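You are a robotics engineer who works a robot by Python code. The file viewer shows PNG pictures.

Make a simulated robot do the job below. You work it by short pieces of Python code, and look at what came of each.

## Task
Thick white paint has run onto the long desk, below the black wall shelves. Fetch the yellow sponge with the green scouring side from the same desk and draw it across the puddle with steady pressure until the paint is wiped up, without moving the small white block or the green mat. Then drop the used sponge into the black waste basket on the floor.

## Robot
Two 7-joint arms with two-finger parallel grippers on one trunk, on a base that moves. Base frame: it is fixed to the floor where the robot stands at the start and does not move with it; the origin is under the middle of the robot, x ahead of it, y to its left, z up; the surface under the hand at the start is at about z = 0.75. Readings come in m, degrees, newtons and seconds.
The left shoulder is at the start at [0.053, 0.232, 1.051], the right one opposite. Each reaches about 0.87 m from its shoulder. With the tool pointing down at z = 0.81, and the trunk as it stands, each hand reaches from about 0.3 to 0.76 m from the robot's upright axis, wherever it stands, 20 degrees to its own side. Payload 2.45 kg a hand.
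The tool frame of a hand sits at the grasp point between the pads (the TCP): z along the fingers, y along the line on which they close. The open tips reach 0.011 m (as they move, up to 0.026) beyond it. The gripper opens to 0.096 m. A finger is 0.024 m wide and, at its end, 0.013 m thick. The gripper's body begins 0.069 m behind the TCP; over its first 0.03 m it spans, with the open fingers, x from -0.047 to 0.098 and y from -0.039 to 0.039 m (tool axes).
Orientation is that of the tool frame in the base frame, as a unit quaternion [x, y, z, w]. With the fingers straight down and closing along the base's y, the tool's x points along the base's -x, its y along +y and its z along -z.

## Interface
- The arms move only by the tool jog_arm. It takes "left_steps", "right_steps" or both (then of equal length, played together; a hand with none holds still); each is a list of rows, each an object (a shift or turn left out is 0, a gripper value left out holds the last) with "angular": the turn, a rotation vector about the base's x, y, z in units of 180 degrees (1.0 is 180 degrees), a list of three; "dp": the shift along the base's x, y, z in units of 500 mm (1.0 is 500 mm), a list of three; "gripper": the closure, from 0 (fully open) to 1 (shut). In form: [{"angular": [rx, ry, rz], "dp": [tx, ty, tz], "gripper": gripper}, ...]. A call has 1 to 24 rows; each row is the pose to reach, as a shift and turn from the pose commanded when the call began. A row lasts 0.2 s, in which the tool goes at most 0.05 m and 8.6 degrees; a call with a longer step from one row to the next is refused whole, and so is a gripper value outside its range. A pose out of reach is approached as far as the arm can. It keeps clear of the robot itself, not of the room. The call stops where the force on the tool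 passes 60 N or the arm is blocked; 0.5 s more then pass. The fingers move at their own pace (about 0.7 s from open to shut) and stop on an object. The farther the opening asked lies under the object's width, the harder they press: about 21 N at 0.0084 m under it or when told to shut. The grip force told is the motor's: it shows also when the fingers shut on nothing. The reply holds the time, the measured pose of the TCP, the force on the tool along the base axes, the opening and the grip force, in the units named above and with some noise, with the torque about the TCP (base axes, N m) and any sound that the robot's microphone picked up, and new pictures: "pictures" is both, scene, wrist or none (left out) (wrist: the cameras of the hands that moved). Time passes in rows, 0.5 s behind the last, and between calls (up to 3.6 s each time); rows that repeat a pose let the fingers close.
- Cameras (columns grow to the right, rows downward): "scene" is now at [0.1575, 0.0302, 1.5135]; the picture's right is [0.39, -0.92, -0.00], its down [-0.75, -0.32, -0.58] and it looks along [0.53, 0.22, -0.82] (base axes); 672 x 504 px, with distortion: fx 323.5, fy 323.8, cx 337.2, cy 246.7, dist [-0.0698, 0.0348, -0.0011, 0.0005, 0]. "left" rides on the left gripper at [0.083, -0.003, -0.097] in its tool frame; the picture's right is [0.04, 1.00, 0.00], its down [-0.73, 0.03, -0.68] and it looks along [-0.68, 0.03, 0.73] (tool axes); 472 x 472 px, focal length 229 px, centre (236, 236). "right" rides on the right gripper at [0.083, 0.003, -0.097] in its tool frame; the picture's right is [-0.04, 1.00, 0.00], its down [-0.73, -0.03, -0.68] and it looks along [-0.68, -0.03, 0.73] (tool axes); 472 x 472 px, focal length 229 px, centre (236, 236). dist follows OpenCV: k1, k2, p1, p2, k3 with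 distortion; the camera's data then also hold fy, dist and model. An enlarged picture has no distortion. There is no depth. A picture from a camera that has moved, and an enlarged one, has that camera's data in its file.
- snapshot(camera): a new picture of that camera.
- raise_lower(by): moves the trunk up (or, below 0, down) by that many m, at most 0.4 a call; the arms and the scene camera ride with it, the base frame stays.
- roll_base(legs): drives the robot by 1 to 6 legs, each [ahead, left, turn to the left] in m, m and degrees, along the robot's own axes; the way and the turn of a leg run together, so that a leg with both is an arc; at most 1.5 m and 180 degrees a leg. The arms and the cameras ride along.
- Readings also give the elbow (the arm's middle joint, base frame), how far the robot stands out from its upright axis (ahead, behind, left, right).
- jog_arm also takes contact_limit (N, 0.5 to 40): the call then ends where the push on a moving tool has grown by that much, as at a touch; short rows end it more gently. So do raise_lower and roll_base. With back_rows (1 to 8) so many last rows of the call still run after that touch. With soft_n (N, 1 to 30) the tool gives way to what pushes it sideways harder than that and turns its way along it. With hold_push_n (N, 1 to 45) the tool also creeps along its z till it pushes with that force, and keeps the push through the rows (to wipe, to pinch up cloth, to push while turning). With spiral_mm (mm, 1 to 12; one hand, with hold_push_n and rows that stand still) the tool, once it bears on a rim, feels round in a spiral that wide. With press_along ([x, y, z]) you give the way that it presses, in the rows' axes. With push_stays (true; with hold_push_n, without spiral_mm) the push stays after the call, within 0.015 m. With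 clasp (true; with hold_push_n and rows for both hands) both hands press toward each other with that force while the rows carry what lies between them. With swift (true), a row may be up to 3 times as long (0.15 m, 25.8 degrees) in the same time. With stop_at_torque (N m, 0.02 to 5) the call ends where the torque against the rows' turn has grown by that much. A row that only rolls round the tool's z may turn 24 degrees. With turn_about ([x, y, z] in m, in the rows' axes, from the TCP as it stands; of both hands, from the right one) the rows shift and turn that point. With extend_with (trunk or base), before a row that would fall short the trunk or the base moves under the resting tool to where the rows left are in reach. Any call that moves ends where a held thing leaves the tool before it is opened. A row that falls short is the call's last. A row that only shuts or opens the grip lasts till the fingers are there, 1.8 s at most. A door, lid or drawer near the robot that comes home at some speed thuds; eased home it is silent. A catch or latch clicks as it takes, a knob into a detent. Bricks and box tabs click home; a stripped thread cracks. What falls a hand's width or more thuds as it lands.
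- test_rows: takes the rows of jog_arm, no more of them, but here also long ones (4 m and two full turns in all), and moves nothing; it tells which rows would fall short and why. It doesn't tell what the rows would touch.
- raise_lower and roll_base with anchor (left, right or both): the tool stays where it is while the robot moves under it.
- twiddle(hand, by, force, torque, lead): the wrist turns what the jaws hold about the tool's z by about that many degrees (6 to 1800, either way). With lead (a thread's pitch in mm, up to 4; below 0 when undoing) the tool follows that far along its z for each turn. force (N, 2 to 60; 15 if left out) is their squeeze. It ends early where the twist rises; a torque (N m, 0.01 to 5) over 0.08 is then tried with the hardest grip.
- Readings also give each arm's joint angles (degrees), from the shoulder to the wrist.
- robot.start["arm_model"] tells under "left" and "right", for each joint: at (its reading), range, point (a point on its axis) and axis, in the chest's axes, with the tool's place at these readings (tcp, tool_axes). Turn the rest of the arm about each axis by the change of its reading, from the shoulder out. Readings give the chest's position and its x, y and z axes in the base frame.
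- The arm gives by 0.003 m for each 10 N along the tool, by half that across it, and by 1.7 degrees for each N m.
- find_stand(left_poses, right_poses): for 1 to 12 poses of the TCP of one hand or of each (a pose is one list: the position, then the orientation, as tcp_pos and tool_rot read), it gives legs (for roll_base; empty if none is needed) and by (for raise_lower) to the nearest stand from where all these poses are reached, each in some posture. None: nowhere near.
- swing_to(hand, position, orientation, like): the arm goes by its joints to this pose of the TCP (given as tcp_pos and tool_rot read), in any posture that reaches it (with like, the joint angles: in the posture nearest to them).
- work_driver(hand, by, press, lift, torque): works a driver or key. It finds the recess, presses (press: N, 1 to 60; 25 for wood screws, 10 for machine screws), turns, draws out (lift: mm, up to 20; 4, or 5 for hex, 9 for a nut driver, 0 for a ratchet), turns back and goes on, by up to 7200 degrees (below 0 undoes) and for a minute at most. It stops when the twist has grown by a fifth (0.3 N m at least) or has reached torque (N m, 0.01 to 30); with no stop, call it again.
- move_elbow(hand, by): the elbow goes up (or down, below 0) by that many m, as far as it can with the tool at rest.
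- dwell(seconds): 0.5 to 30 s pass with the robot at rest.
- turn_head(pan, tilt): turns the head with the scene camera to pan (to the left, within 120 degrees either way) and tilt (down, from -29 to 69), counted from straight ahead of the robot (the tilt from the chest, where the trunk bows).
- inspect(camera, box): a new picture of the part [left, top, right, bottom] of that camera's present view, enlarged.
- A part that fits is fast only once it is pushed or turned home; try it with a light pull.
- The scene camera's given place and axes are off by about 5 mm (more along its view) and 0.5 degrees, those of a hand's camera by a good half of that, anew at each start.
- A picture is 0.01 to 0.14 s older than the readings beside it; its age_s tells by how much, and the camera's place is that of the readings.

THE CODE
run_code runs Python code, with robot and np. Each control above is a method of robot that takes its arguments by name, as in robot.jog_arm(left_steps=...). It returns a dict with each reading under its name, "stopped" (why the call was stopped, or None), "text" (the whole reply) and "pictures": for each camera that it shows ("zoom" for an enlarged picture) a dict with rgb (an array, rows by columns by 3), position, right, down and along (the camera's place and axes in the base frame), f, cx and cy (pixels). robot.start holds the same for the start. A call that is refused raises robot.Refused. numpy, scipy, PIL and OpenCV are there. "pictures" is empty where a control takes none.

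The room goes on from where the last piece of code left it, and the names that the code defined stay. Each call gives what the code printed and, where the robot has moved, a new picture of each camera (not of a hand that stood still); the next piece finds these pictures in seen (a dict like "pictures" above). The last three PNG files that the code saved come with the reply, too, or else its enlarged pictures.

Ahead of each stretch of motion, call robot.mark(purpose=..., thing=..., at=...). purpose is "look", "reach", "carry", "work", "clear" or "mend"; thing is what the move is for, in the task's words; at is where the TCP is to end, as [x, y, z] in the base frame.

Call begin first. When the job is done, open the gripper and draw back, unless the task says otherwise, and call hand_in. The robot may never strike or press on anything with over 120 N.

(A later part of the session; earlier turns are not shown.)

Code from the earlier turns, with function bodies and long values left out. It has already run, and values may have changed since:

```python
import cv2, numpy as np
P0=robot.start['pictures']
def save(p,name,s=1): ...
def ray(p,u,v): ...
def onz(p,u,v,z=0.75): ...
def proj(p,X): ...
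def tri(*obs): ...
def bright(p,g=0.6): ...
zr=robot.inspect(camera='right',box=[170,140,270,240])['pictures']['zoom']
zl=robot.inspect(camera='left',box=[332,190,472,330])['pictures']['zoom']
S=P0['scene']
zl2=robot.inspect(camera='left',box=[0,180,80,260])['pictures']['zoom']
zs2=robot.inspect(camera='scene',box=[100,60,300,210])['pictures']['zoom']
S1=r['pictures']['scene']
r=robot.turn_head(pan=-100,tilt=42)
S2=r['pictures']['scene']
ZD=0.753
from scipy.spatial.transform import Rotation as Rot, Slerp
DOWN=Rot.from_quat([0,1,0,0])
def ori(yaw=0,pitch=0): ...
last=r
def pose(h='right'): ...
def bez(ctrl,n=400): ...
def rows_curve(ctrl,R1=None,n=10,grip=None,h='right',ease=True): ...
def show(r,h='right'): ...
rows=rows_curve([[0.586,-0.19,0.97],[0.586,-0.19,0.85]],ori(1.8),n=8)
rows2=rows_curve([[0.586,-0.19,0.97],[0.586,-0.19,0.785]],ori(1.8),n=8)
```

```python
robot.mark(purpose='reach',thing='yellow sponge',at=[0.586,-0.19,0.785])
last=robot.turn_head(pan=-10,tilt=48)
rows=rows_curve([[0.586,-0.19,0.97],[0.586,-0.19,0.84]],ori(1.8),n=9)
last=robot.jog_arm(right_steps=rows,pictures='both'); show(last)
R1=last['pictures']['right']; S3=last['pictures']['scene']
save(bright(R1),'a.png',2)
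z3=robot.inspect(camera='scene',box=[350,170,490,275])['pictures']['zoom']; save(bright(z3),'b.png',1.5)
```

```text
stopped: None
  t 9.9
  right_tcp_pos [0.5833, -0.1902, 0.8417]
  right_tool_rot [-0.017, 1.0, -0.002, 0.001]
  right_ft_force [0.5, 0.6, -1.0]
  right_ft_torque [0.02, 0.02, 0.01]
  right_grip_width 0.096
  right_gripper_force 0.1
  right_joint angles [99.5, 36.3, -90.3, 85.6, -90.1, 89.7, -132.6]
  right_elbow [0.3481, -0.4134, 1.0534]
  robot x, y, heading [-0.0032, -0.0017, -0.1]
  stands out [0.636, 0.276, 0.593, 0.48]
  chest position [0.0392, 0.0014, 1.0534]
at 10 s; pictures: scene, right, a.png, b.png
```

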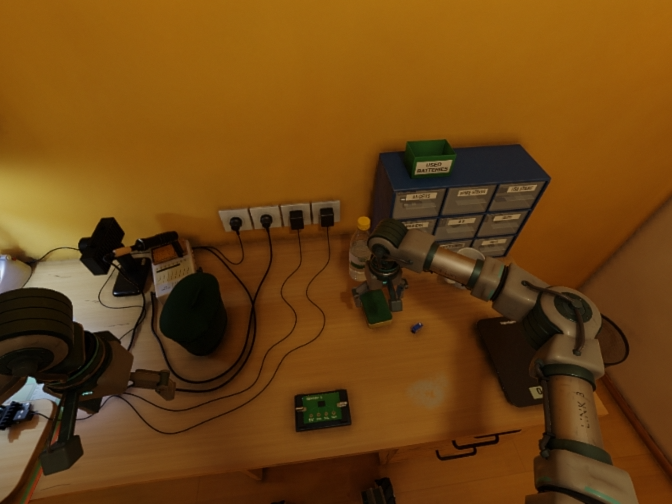

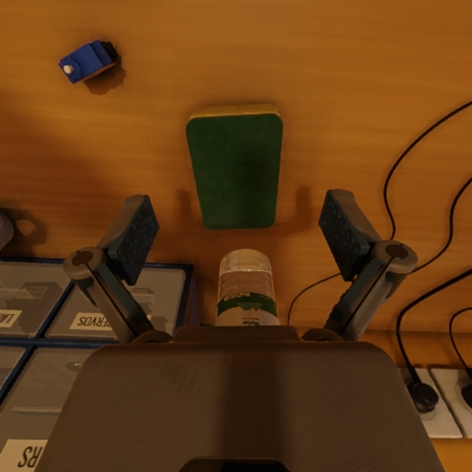

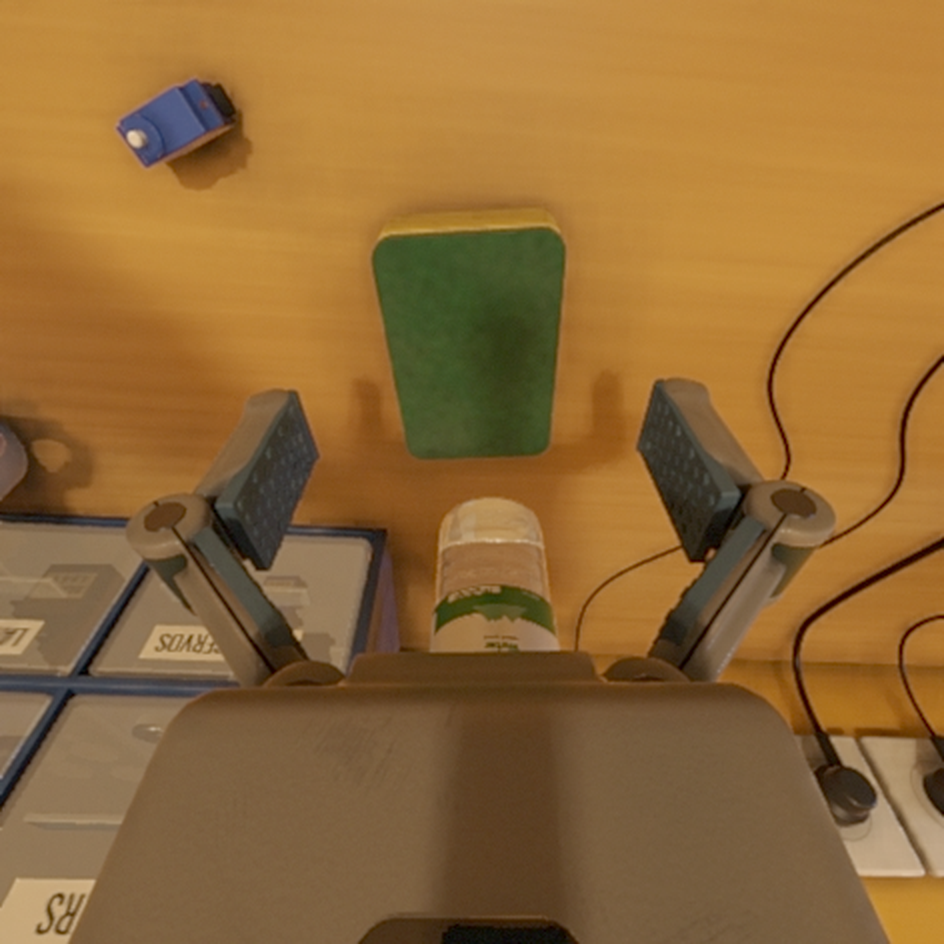

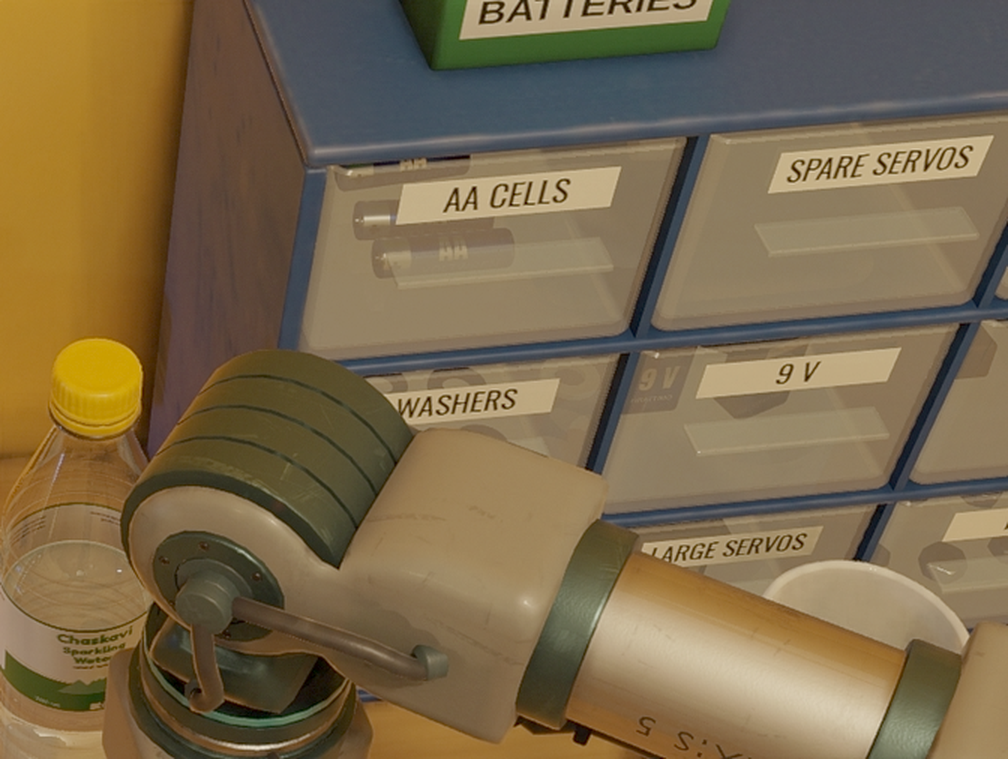

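```python
c1=[(567/2,225/2),(369/2,237/2),(548/2,455/2),(409/2,460/2)]
c0=[(316,125),(132,140),(333,350),(175,360)]
for a,b in zip(c1,c0): print(tri((R1,*a),(zr,*b)))
for z in (0.78,0.783,0.786):
    q=np.array([onz(R1,*a,z) for a in c1]); print(z,q,q.mean(0))
print(tri((R1,555/2,207/2),(zr,314,95),(zl2,105/2,187/2)))
print(tri((R1,*c1[2]),(zr,333,350),(zl2,325/2,731/2)))
print({a:b for a,b in R1.items() if a!='rgb'})
print({a:b for a,b in seen['right'].items() if a!='rgb'})
```

```text
(array([ 0.5435, -0.1598,  0.7708]), [0.00017970243279824506, 0.00017970243279829602])
(array([ 0.5473, -0.2264,  0.7691]), [0.00035609910705341493, 0.00035609910705347873])
(array([ 0.6382, -0.1568,  0.7779]), [0.0005226946855887872, 0.0005226946855889688])
(array([ 0.6298, -0.2191,  0.7913]), [7.14995244211061e-05, 7.149952442106141e-05])
0.78 [[ 0.5413 -0.1613  0.78  ]
 [ 0.5443 -0.2245  0.78  ]
 [ 0.637  -0.1574  0.78  ]
 [ 0.6397 -0.2214  0.78  ]] [ 0.5906 -0.1911  0.78  ]
0.783 [[ 0.5405 -0.1619  0.783 ]
 [ 0.5434 -0.2238  0.783 ]
 [ 0.6344 -0.158   0.783 ]
 [ 0.6371 -0.2208  0.783 ]] [ 0.5889 -0.1911  0.783 ]
0.786 [[ 0.5397 -0.1624  0.786 ]
 [ 0.5426 -0.2232  0.786 ]
 [ 0.6319 -0.1586  0.786 ]
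 [ 0.6344 -0.2202  0.786 ]] [ 0.5871 -0.1911  0.786 ]
(array([ 0.5416, -0.1611,  0.7533]), [0.0008050311537517422, 0.0014191749835122701, 0.0007314748473448954])
(array([ 0.6331, -0.1575,  0.7847]), [0.0008541263051882583, 0.0010440631176138705, 0.0006181235708404929])
{'position': array([ 0.4998, -0.1904,  0.9392]), 'right': array([ 0.009 ,  1.    , -0.0036]), 'down': array([ 0.7331, -0.0042,  0.68  ]), 'along': array([ 0.68  , -0.0087, -0.7332]), 'f': 229.1, 'cx': 236.0, 'cy': 236.0, 'age_s': 0.038}
{'position': array([ 0.4998, -0.1904,  0.9392]), 'right': array([ 0.009 ,  1.    , -0.0036]), 'down': array([ 0.7331, -0.0042,  0.68  ]), 'along': array([ 0.68  , -0.0087, -0.7332]), 'f': 229.1, 'cx': 236.0, 'cy': 236.0, 'age_s': 0.038}
at 10 s; pictures: none, as the robot has not moved
```

```python
rows=rows_curve([[0.588,-0.191,0.82],[0.588,-0.191,0.782]],ori(2.1),n=4)
rows+= [dict(rows[-1],gripper=0.5),dict(rows[-1],gripper=0.5)]
last=robot.jog_arm(right_steps=rows,pictures='both'); show(last)
R2=last['pictures']['right']
save(bright(R2),'a.png',2)
z3=robot.inspect(camera='scene',box=[330,260,430,335])['pictures']['zoom']; save(bright(z3),'b.png',1.5)
zl3=robot.inspect(camera='left',box=[0,180,80,260])['pictures']['zoom']; save(bright(zl3,0.5),'c.png',2)
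```

```text
stopped: None
  t 12.0
  right_tcp_pos [0.5883, -0.1909, 0.7831]
  right_tool_rot [-0.016, 1.0, 0.001, 0.0]
  right_ft_force [0.6, 0.7, 2.8]
  right_ft_torque [0.01, 0.0, -0.02]
  right_grip_width 0.0498
  right_gripper_force 6.4
  right_joint angles [95.2, 35.4, -93.5, 83.1, -92.6, 83.5, -133.9]
  right_elbow [0.3487, -0.4094, 1.0274]
  robot x, y, heading [-0.0032, -0.0017, -0.1]
  stands out [0.641, 0.276, 0.593, 0.477]
  chest position [0.0391, 0.0016, 1.053]
at 12 s; pictures: scene, right, a.png, b.png, c.png
```

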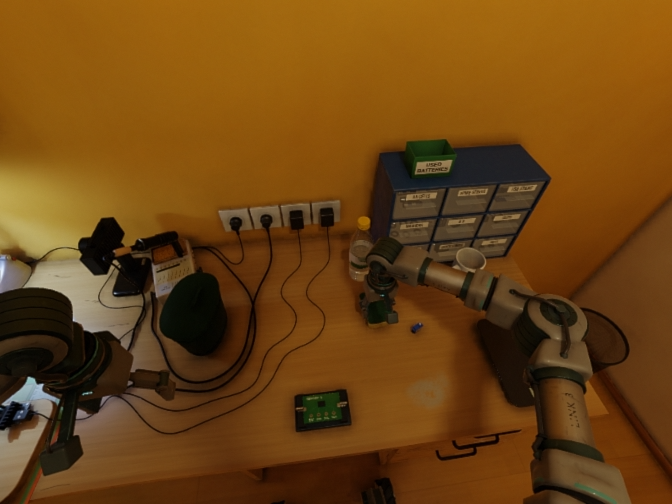

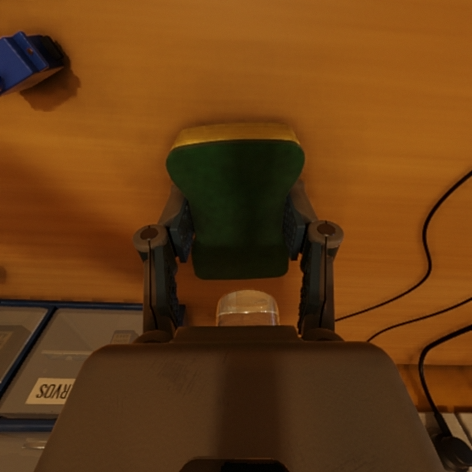

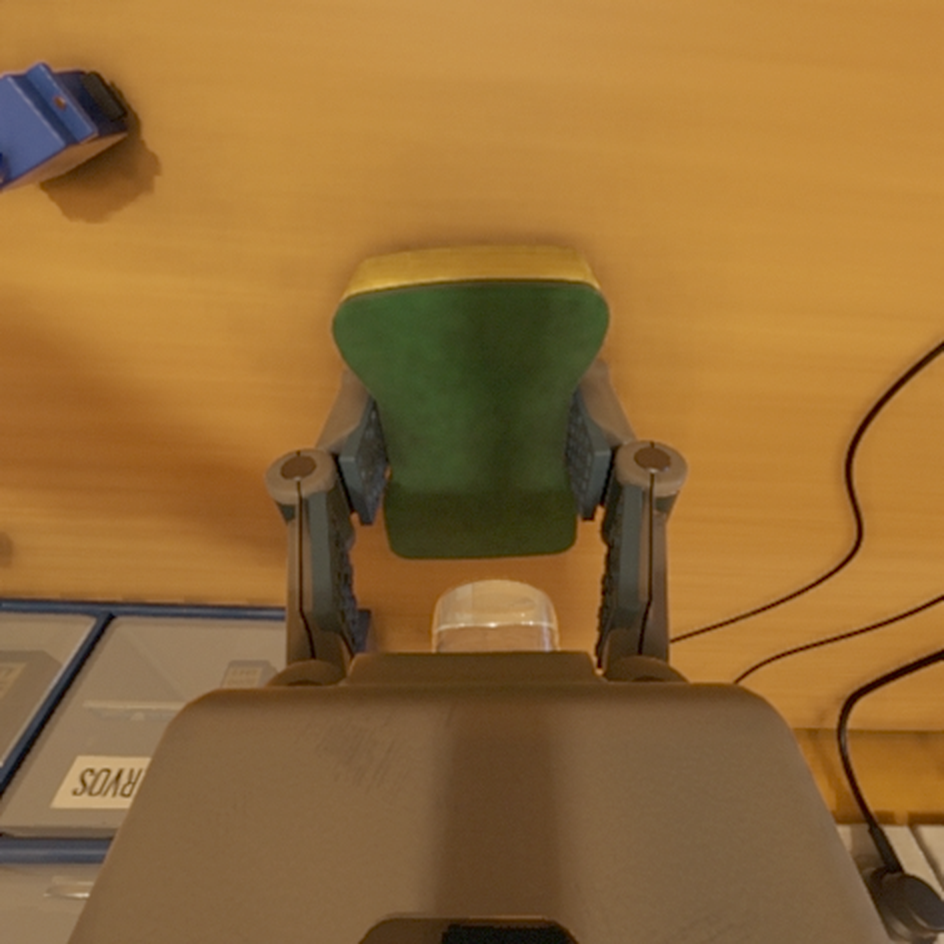

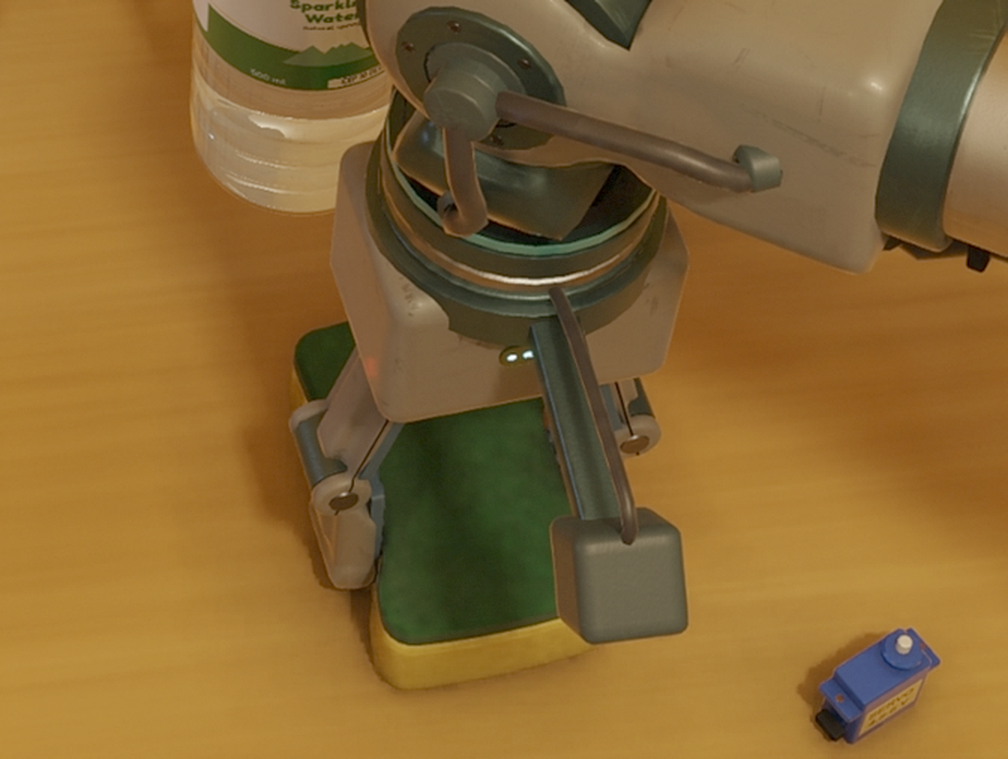

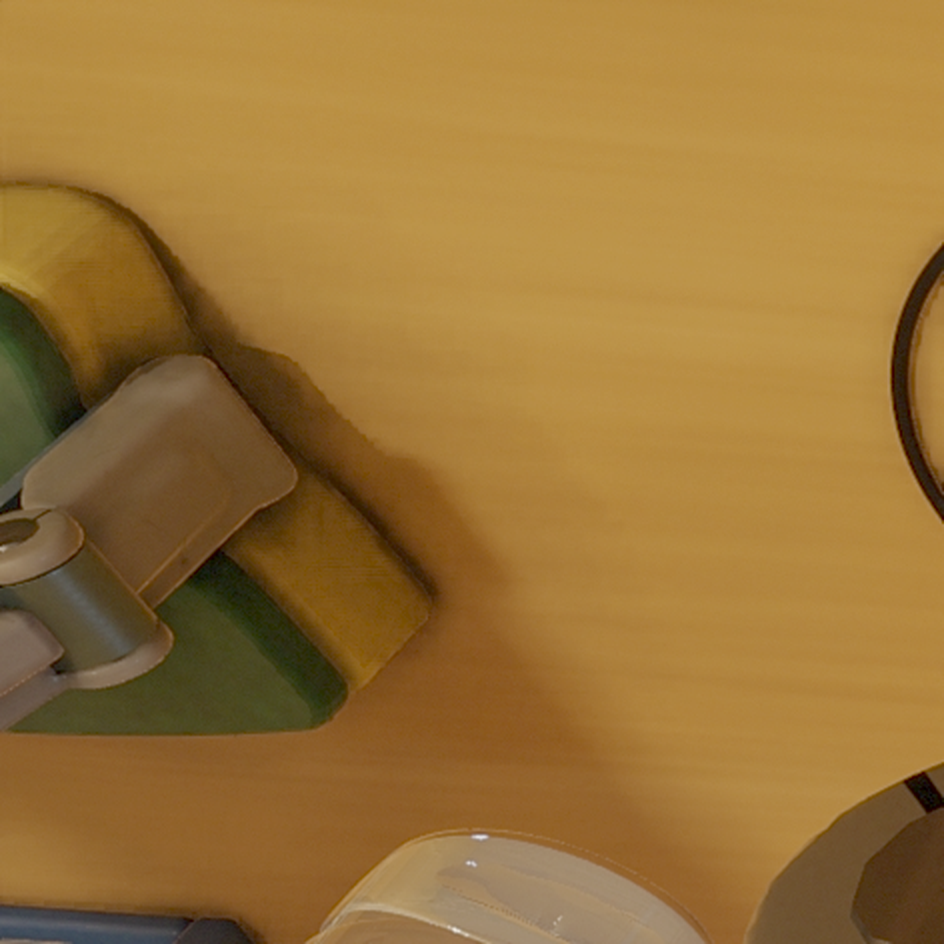

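```python
o,d=ray(zl3,255/2,415/2); t=(-0.155-o[1])/d[1]; print('tip',o+t*d)
o,d=ray(zl3,385/2,540/2); t=(-0.158-o[1])/d[1]; print('sponge bottom',o+t*d)
print('wheels',onz(S,308,417,0.06),onz(S,404,460,0.06),onz(S3,385,478,0.06))
L0=P0['left']
print('wheel L',onz(L0,216,18,0.06), tri((S,308,417),(L0,216,18)))
print('leg',tri((S,308,395),(S3,261,480)), onz(S,308,395,0),onz(S3,261,480,0))
print('leg2',tri((S,411,451),(S3,381,464)), onz(S,411,451,0),onz(S3,381,464,0))
print('handle',tri((S3,437,457),(S2,254,487)))
z4=robot.inspect(camera='scene',box=[220,400,520,504])['pictures']['zoom']; save(bright(z4,0.45),'a.png',2)
z5=robot.inspect(camera='left',box=[0,0,472,100])['pictures']['zoom']; save(bright(z5,0.45),'b.png',2)
z6=robot.inspect(camera='scene',box=[0,190,220,355])['pictures']['zoom']; save(bright(z6,0.45),'c.png',1.5)
```

```text
tip [ 0.5812 -0.155   0.7624]
sponge bottom [ 0.6159 -0.158   0.7541]
wheels [0.2734 0.2099 0.06  ] [ 0.2795 -0.1936  0.06  ] [ 0.271  -0.2161  0.06  ]
wheel L [0.2736 0.1901 0.06  ] (array([0.2707, 0.1975, 0.1441]), [0.0044230673796709485, 0.004423067379670895])
leg (array([0.3463, 0.244 , 0.0691]), [0.002448337720124509, 0.0024483377201244914]) [0.3577 0.2553 0.    ] [0.3524 0.2552 0.    ]
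leg2 (array([ 0.3268, -0.2238, -0.0211]), [0.0009102359590969691, 0.0009102359590969932]) [ 0.3253 -0.22    0.    ] [ 0.3238 -0.2212  0.    ]
handle (array([ 0.2667, -0.3275,  0.4305]), [0.0003361642148171066, 0.00033616421481722343])
at 12 s; pictures: a.png, b.png, c.png
```

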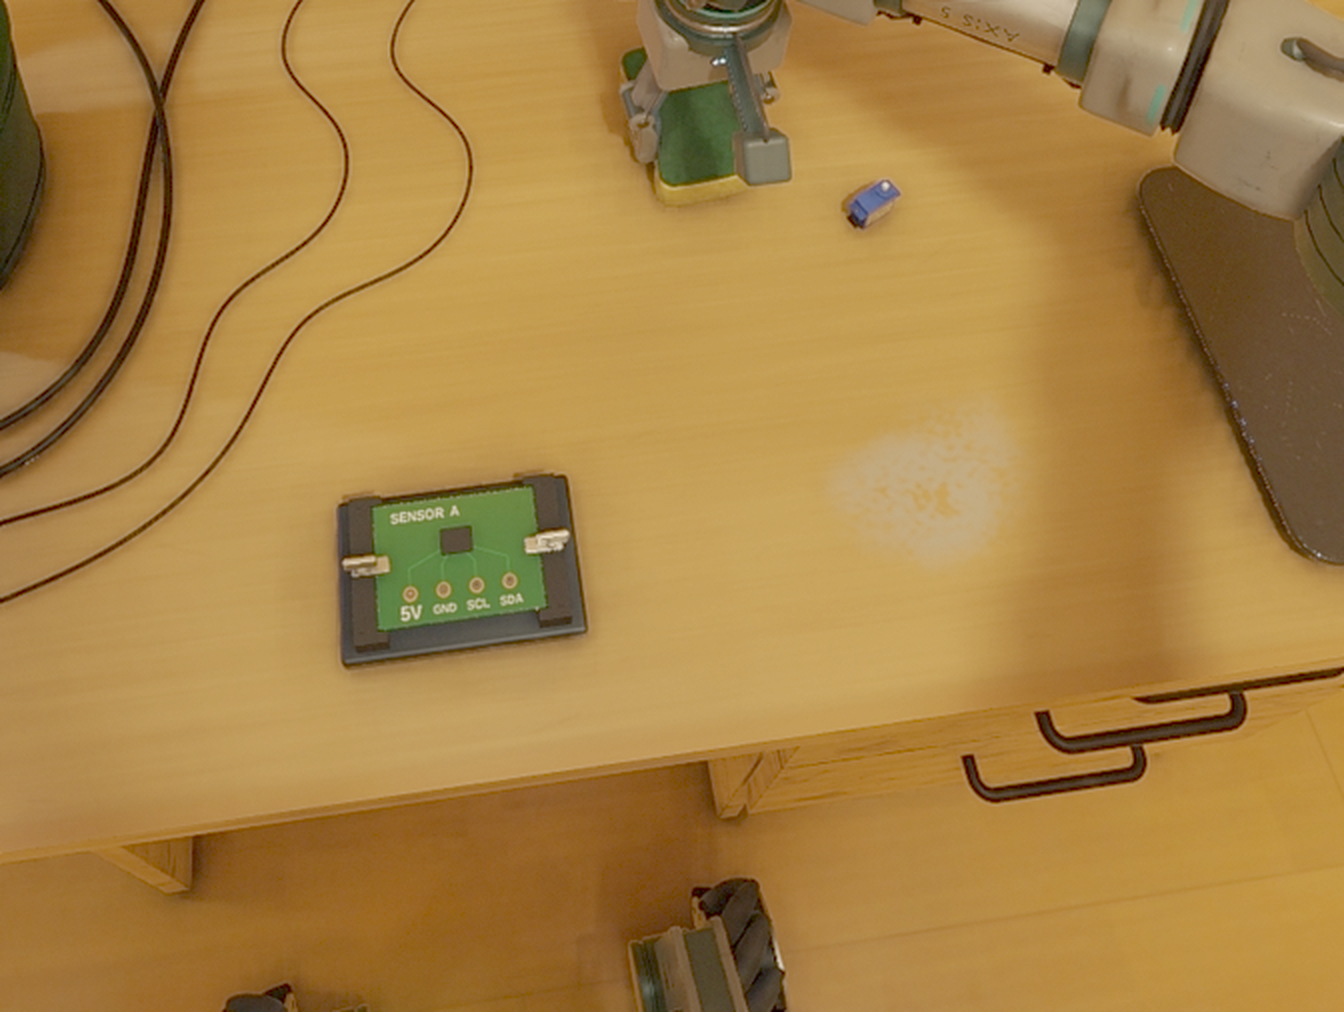

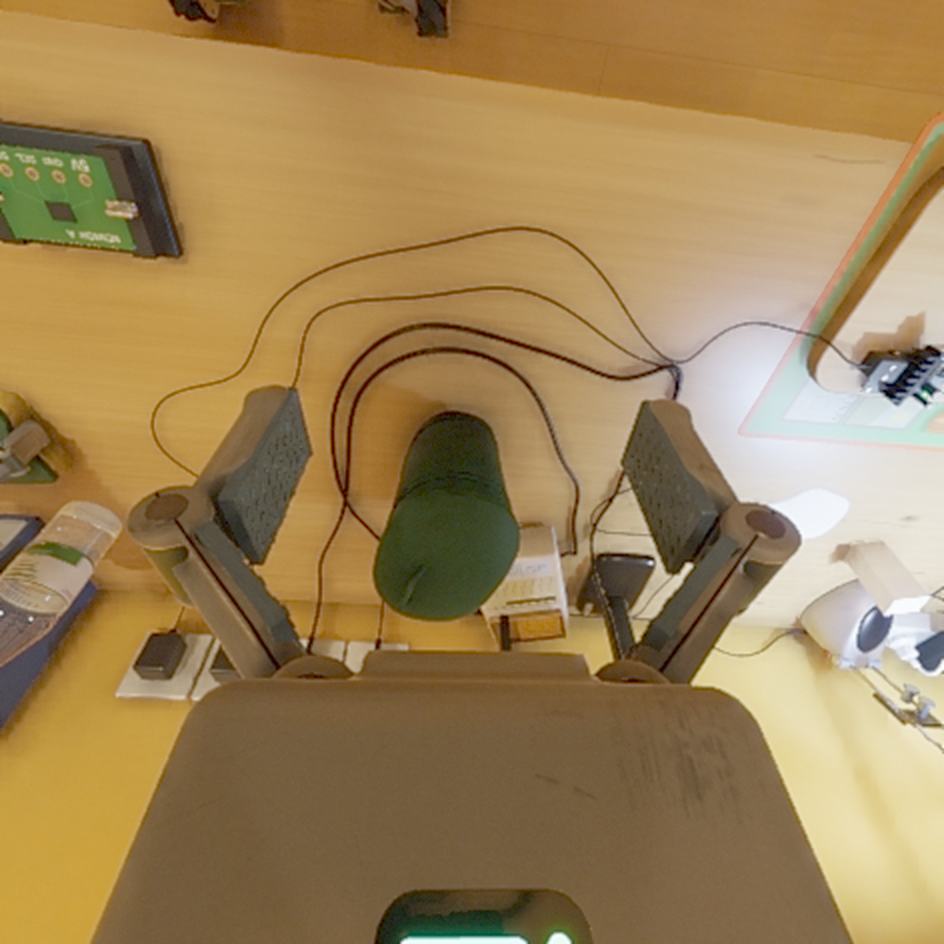

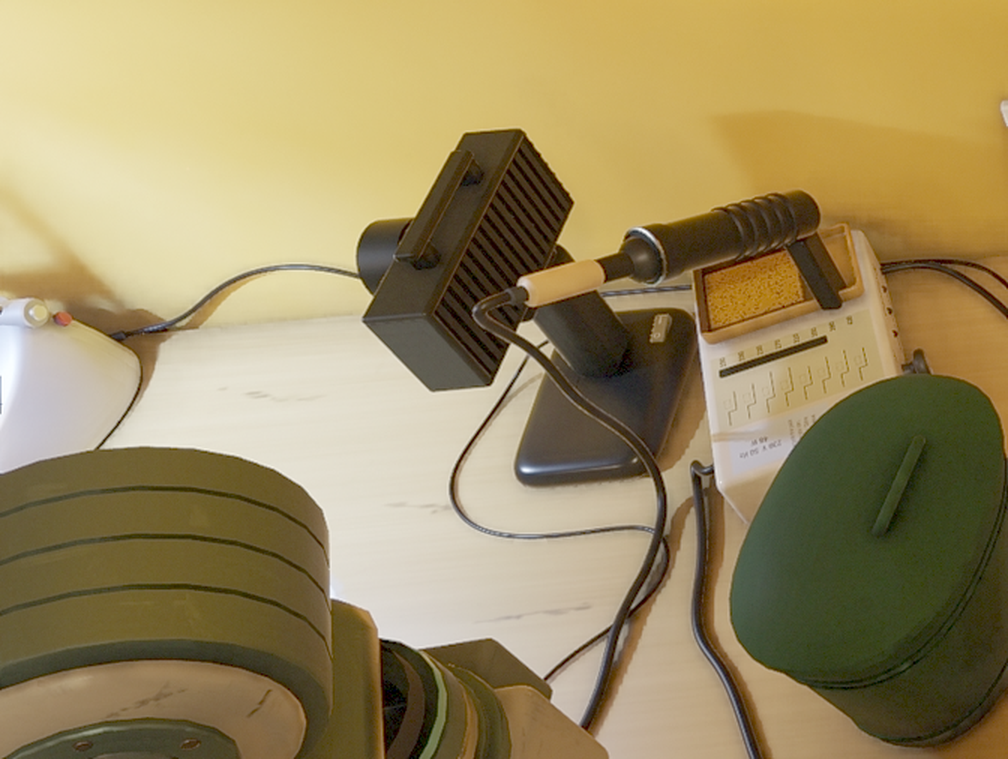

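```python
robot.mark(purpose='carry',thing='yellow sponge',at=[0.52,0.66,0.98])
rows=rows_curve([[0.588,-0.191,0.86],[0.57,-0.19,0.95],[0.48,-0.19,0.98]],ori(0),n=9,grip=0.62)
last=robot.jog_arm(right_steps=rows,pictures='both'); show(last)
zl4=robot.inspect(camera='left',box=[0,200,160,360])['pictures']['zoom']; save(bright(zl4,0.5),'c.png',1.5)
print('green top',tri((S,328,226),(z6,900/1.5,490/1.5),(L0,207,293)), tri((S,341,220),(L0,207,293)))
```

```text
stopped: None
  t 14.3
  right_tcp_pos [0.4801, -0.1921, 0.9795]
  right_tool_rot [0.001, 1.0, 0.002, 0.0]
  right_ft_force [0.9, 0.1, -0.2]
  right_ft_torque [-0.02, 0.03, 0.02]
  right_grip_width 0.0391
  right_gripper_force 7.5
  right_joint angles [112.3, 45.2, -83.9, 106.3, -76.7, 101.8, -116.9]
  right_elbow [0.3108, -0.4565, 1.1166]
  robot x, y, heading [-0.0032, -0.0017, -0.1]
  stands out [0.531, 0.276, 0.593, 0.524]
  chest position [0.0377, -0.0001, 1.0543]
green top (array([0.5903, 0.2284, 0.9254]), [0.008191267994017162, 0.007622784083946245, 0.0011114614403040513]) (array([0.636 , 0.2226, 0.8953]), [0.0002551340943116931, 0.00025513409431186476])
at 14 s; pictures: scene, right, c.png
```

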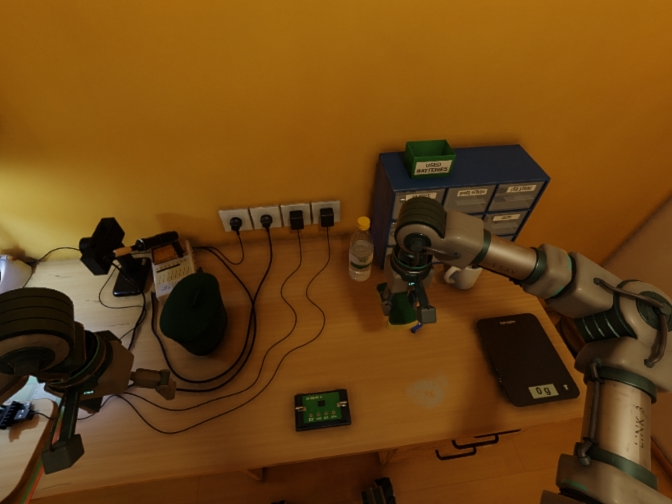

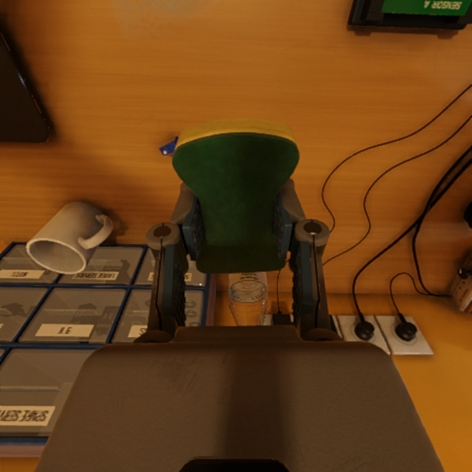

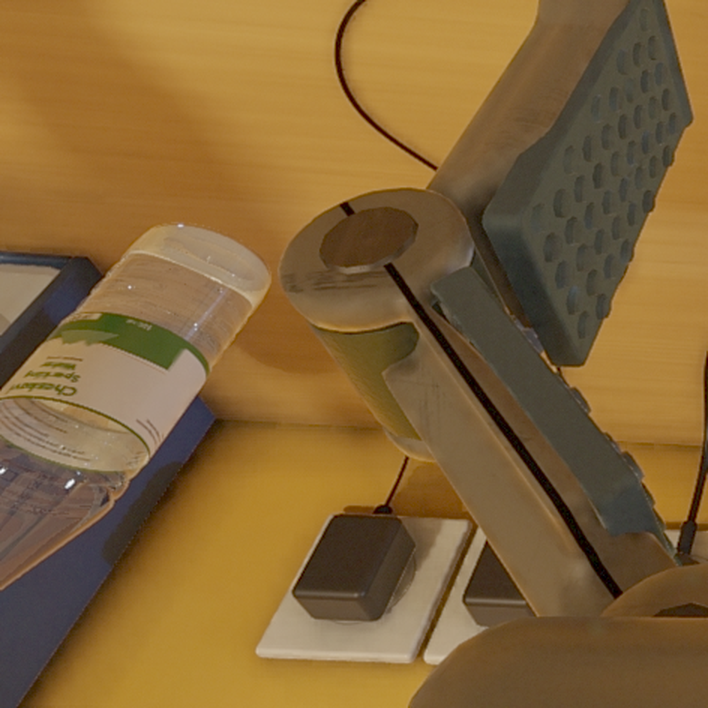

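```python
robot.mark(purpose='carry',thing='yellow sponge',at=[0.52,0.588,0.98])
last=robot.roll_base(legs=[[0.04,0.78,0]]); show(last)
S4=last['pictures']['scene']; save(bright(S4,0.8),'a.png',2)
print(proj(S4,[0.68,0.67,ZD]))
u,v=proj(S4,[0.69,0.67,ZD]); 
z7=robot.inspect(camera='scene',box=[int(u-80),int(v-60),int(u+80),int(v+60)])['pictures']['zoom']; save(z7,'b.png',2)
R4=robot.snapshot(camera='right')['pictures']['right']; save(R4,'c.png',2)
```

```text
stopped: None
  t 18.6
  right_tcp_pos [0.52, 0.5856, 0.9796]
  right_tool_rot [-0.003, 1.0, 0.003, -0.001]
  right_ft_force [-0.2, -0.6, -1.0]
  right_ft_torque [0.01, -0.01, -0.01]
  right_grip_width 0.0391
  right_gripper_force 7.7
  right_joint angles [112.2, 45.5, -83.9, 106.2, -76.7, 101.7, -117.4]
  right_elbow [0.3496, 0.3209, 1.1164]
  robot x, y, heading [0.0413, 0.7782, 0.4]
  stands out [0.532, 0.282, 0.591, 0.525]
  chest position [0.0771, 0.7783, 1.0543]
[341.2247 301.5164]
at 19 s; pictures: scene, right, left, a.png, b.png, c.png
```

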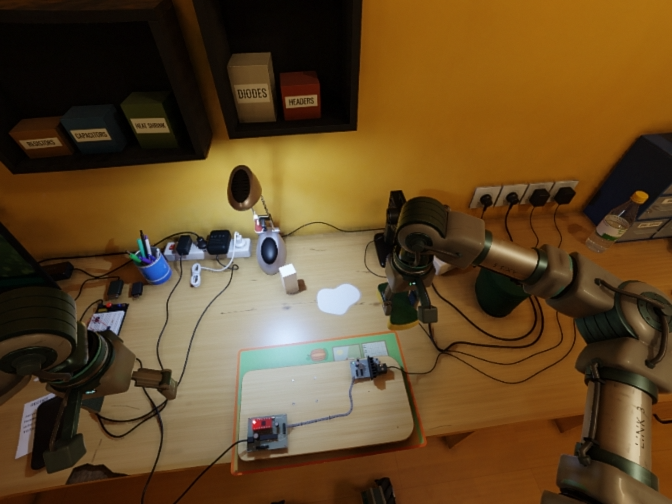

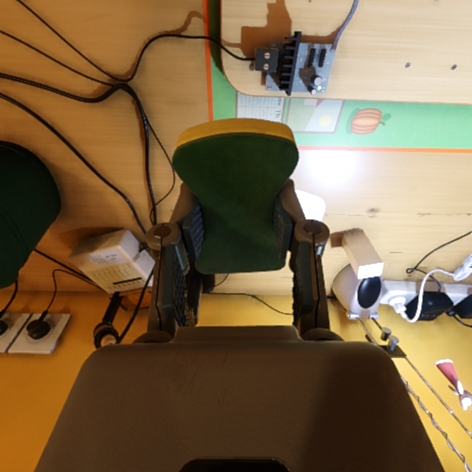

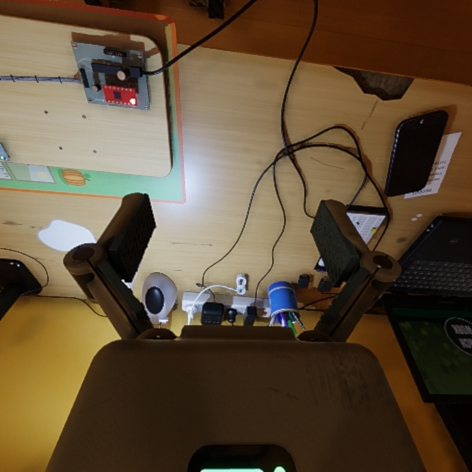

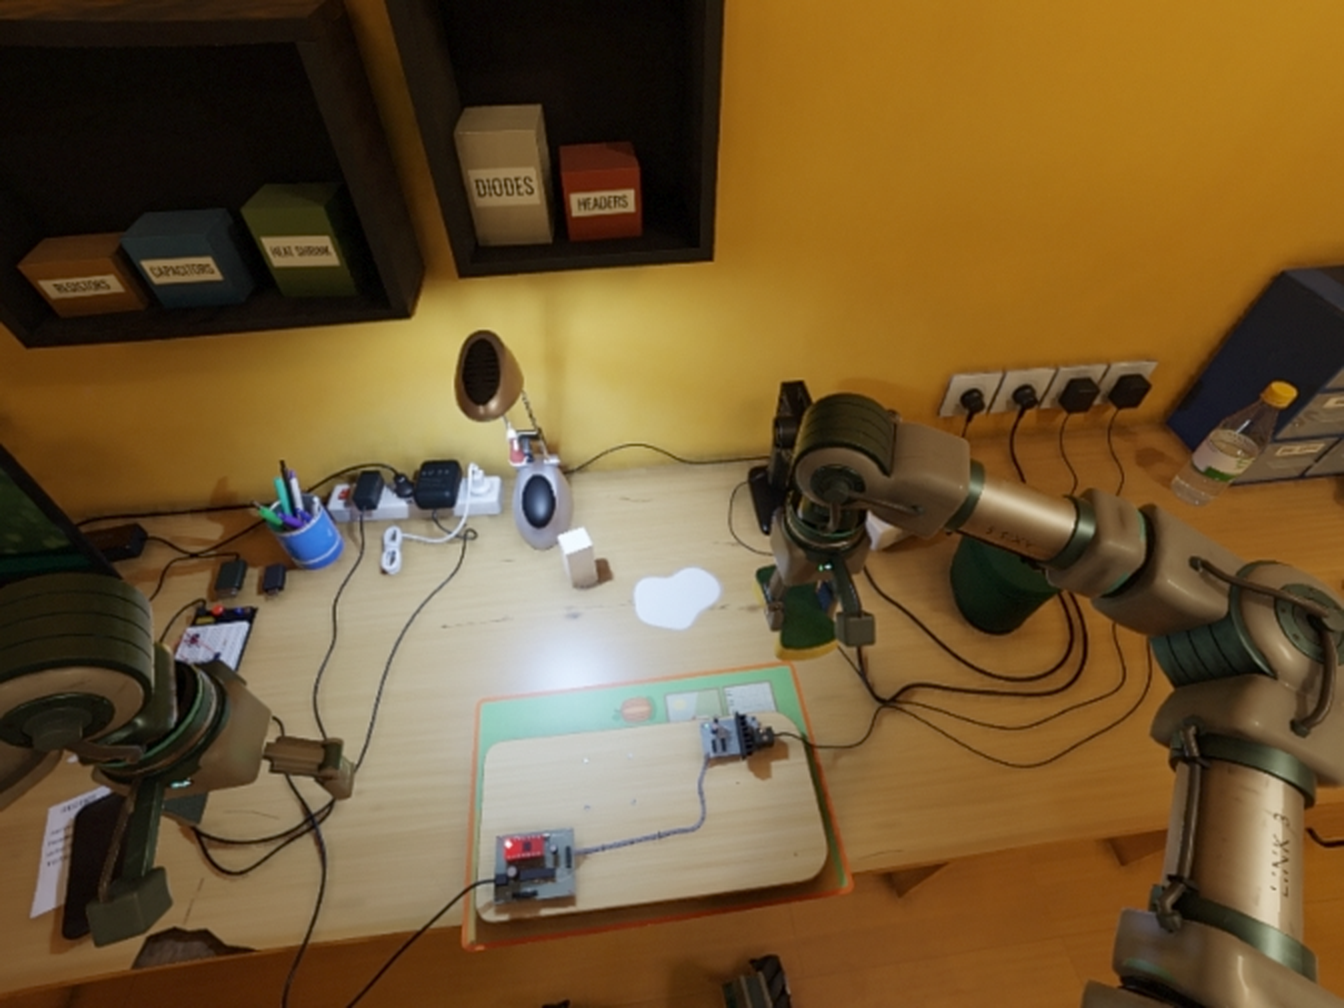

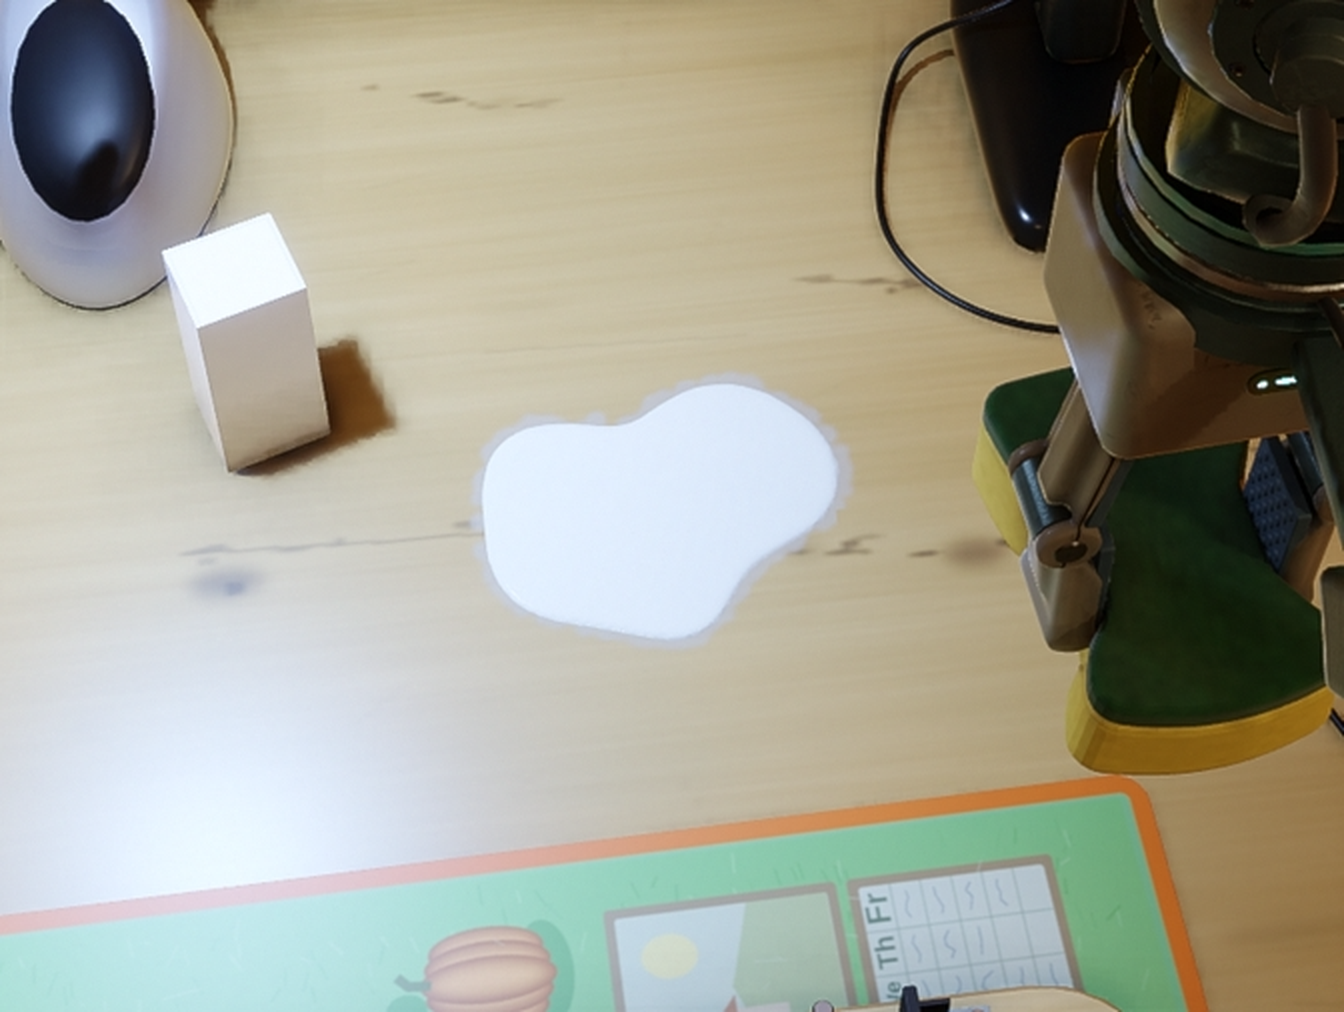

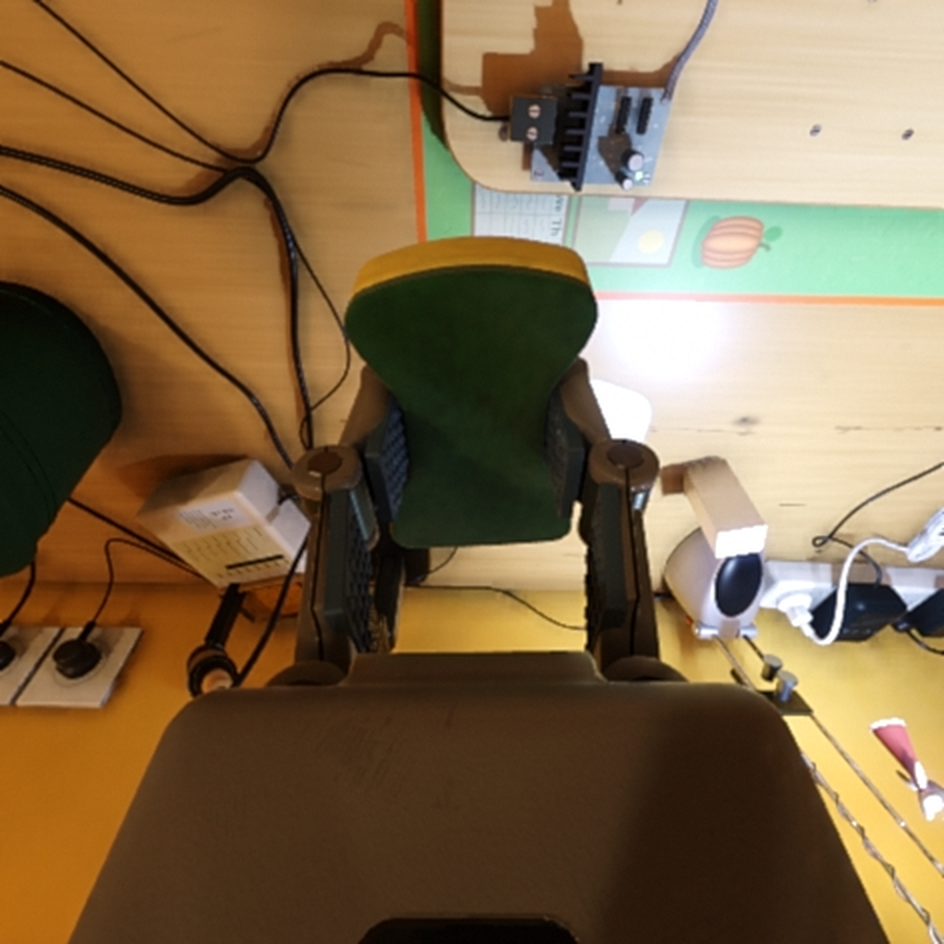

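```python
L4=seen['left']
def ortho(p,x0=0.54,x1=0.86,y0=0.44,y1=0.88,z=ZD,s=2500,grid=True):
    H=int((x1-x0)*s);W=int((y1-y0)*s)
    X,Y=np.meshgrid(x1-np.arange(H)/s,y1-np.arange(W)/s,indexing='ij')
    Q=np.stack([X,Y,np.full_like(X,z)],-1)-p['position']
    c=np.stack([Q@p['right'],Q@p['down'],Q@p['along']],-1)
    x=c[...,0]/c[...,2];y=c[...,1]/c[...,2]
    if 'dist' in p:
        k1,k2,p1,p2,k3=p['dist'];r2=x*x+y*y;k=1+k1*r2+k2*r2*r2
        x,y=x*k+2*p1*x*y+p2*(r2+2*x*x),y*k+p1*(r2+2*y*y)+2*p2*x*y
    im=cv2.remap(np.ascontiguousarray(p['rgb']),(p['f']*x+p['cx']).astype('f4'),(p.get('fy',p['f'])*y+p['cy']).astype('f4'),cv2.INTER_CUBIC)
    if grid:
        o=im.copy()
        for xx in np.arange(np.ceil(x0/0.02)*0.02,x1,0.02):
            r_=int(round((x1-xx)*s));cv2.line(o,(0,r_),(W,r_),(255,0,0),1)
        for yy in np.arange(np.ceil(y0/0.02)*0.02,y1,0.02):
            c_=int(round((y1-yy)*s));cv2.line(o,(c_,0),(c_,H),(255,0,0),1)
        im=cv2.addWeighted(im,0.75,o,0.25,0)
        for xx in np.arange(np.ceil(x0/0.02)*0.02,x1,0.02): cv2.putText(im,'%.2f'%xx,(2,int((x1-xx)*s)),0,0.45,(255,0,0),1)
        for yy in np.arange(np.ceil(y0/0.02)*0.02,y1,0.02): cv2.putText(im,'%.2f'%yy,(int((y1-yy)*s)-15,H-4),0,0.45,(0,0,255),1)
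    return im
save(ortho(z7),'a.png')
zl5=robot.inspect(camera='left',box=[0,180,130,310])['pictures']['zoom']
save(ortho(zl5),'b.png')
save(ortho(z6),'c.png')
print('pumpkin',tri((S4,318,354),(R4,366,121),(L4,74,177)))
print('knot',tri((z7,232/2,586/2),(R4,745/2,421/2),(zl,414,233)))
print('block top',tri((z7,235/2,269/2),(R4,740/2,541/2),(zl,410,378),(zs2,456/1.5,484/1.5)))
print('block near R bottom',tri((z7,330/2,433/2),(R4,684/2,463/2),(zl,320,272)))
print('black cam near top left',tri((zs2,815/1.5,458/1.5),(z6,362/1.5,319/1.5)))
print('black cam far top left',tri((zs2,948/1.5,321/1.5),(z6,465/1.5,133/1.5),(S4,391,191)))
print('lamp head',tri((S,131,61),(S1,628,155),(S4,244,188)))
print('angel',tri((zs2,330/1.5,258/1.5),(R4,887/2,724/2)))
print('shelf corner',tri((S,215,39),(S4,357,130)))
```

```text
pumpkin (array([0.5376, 0.7541, 0.7526]), [0.0022669919446577434, 0.0008909288867580134, 0.001407246936861958])
knot (array([0.6909, 0.8207, 0.7436]), [0.0011077647597614504, 0.0019826330414235388, 0.0020462463237993765])
block top (array([0.7523, 0.8053, 0.8296]), [0.0018878516628235693, 0.0014199338912792626, 0.005978117904138575, 0.007935366216744674])
block near R bottom (array([0.7448, 0.7836, 0.7401]), [0.0024604773212747373, 0.002198455856860425, 0.0005958352120845725])
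black cam near top left (array([0.7062, 0.4757, 0.9826]), [0.0016466561004105436, 0.0016466561004105718])
black cam far top left (array([0.881 , 0.4943, 0.9536]), [0.0004573435148590255, 0.003943299057243813, 0.0035928488423350394])
lamp head (array([0.7413, 0.8585, 1.1281]), [0.0012871002466230458, 0.0034911868470081995, 0.0025331955060940692])
angel (array([0.7676, 0.8485, 0.9714]), [0.005231472577346288, 0.005231472577346153])
shelf corner (array([0.8079, 0.6183, 1.1894]), [0.0011302055941417525, 0.0011302055941415663])
at 19 s; pictures: a.png, b.png, c.png
```

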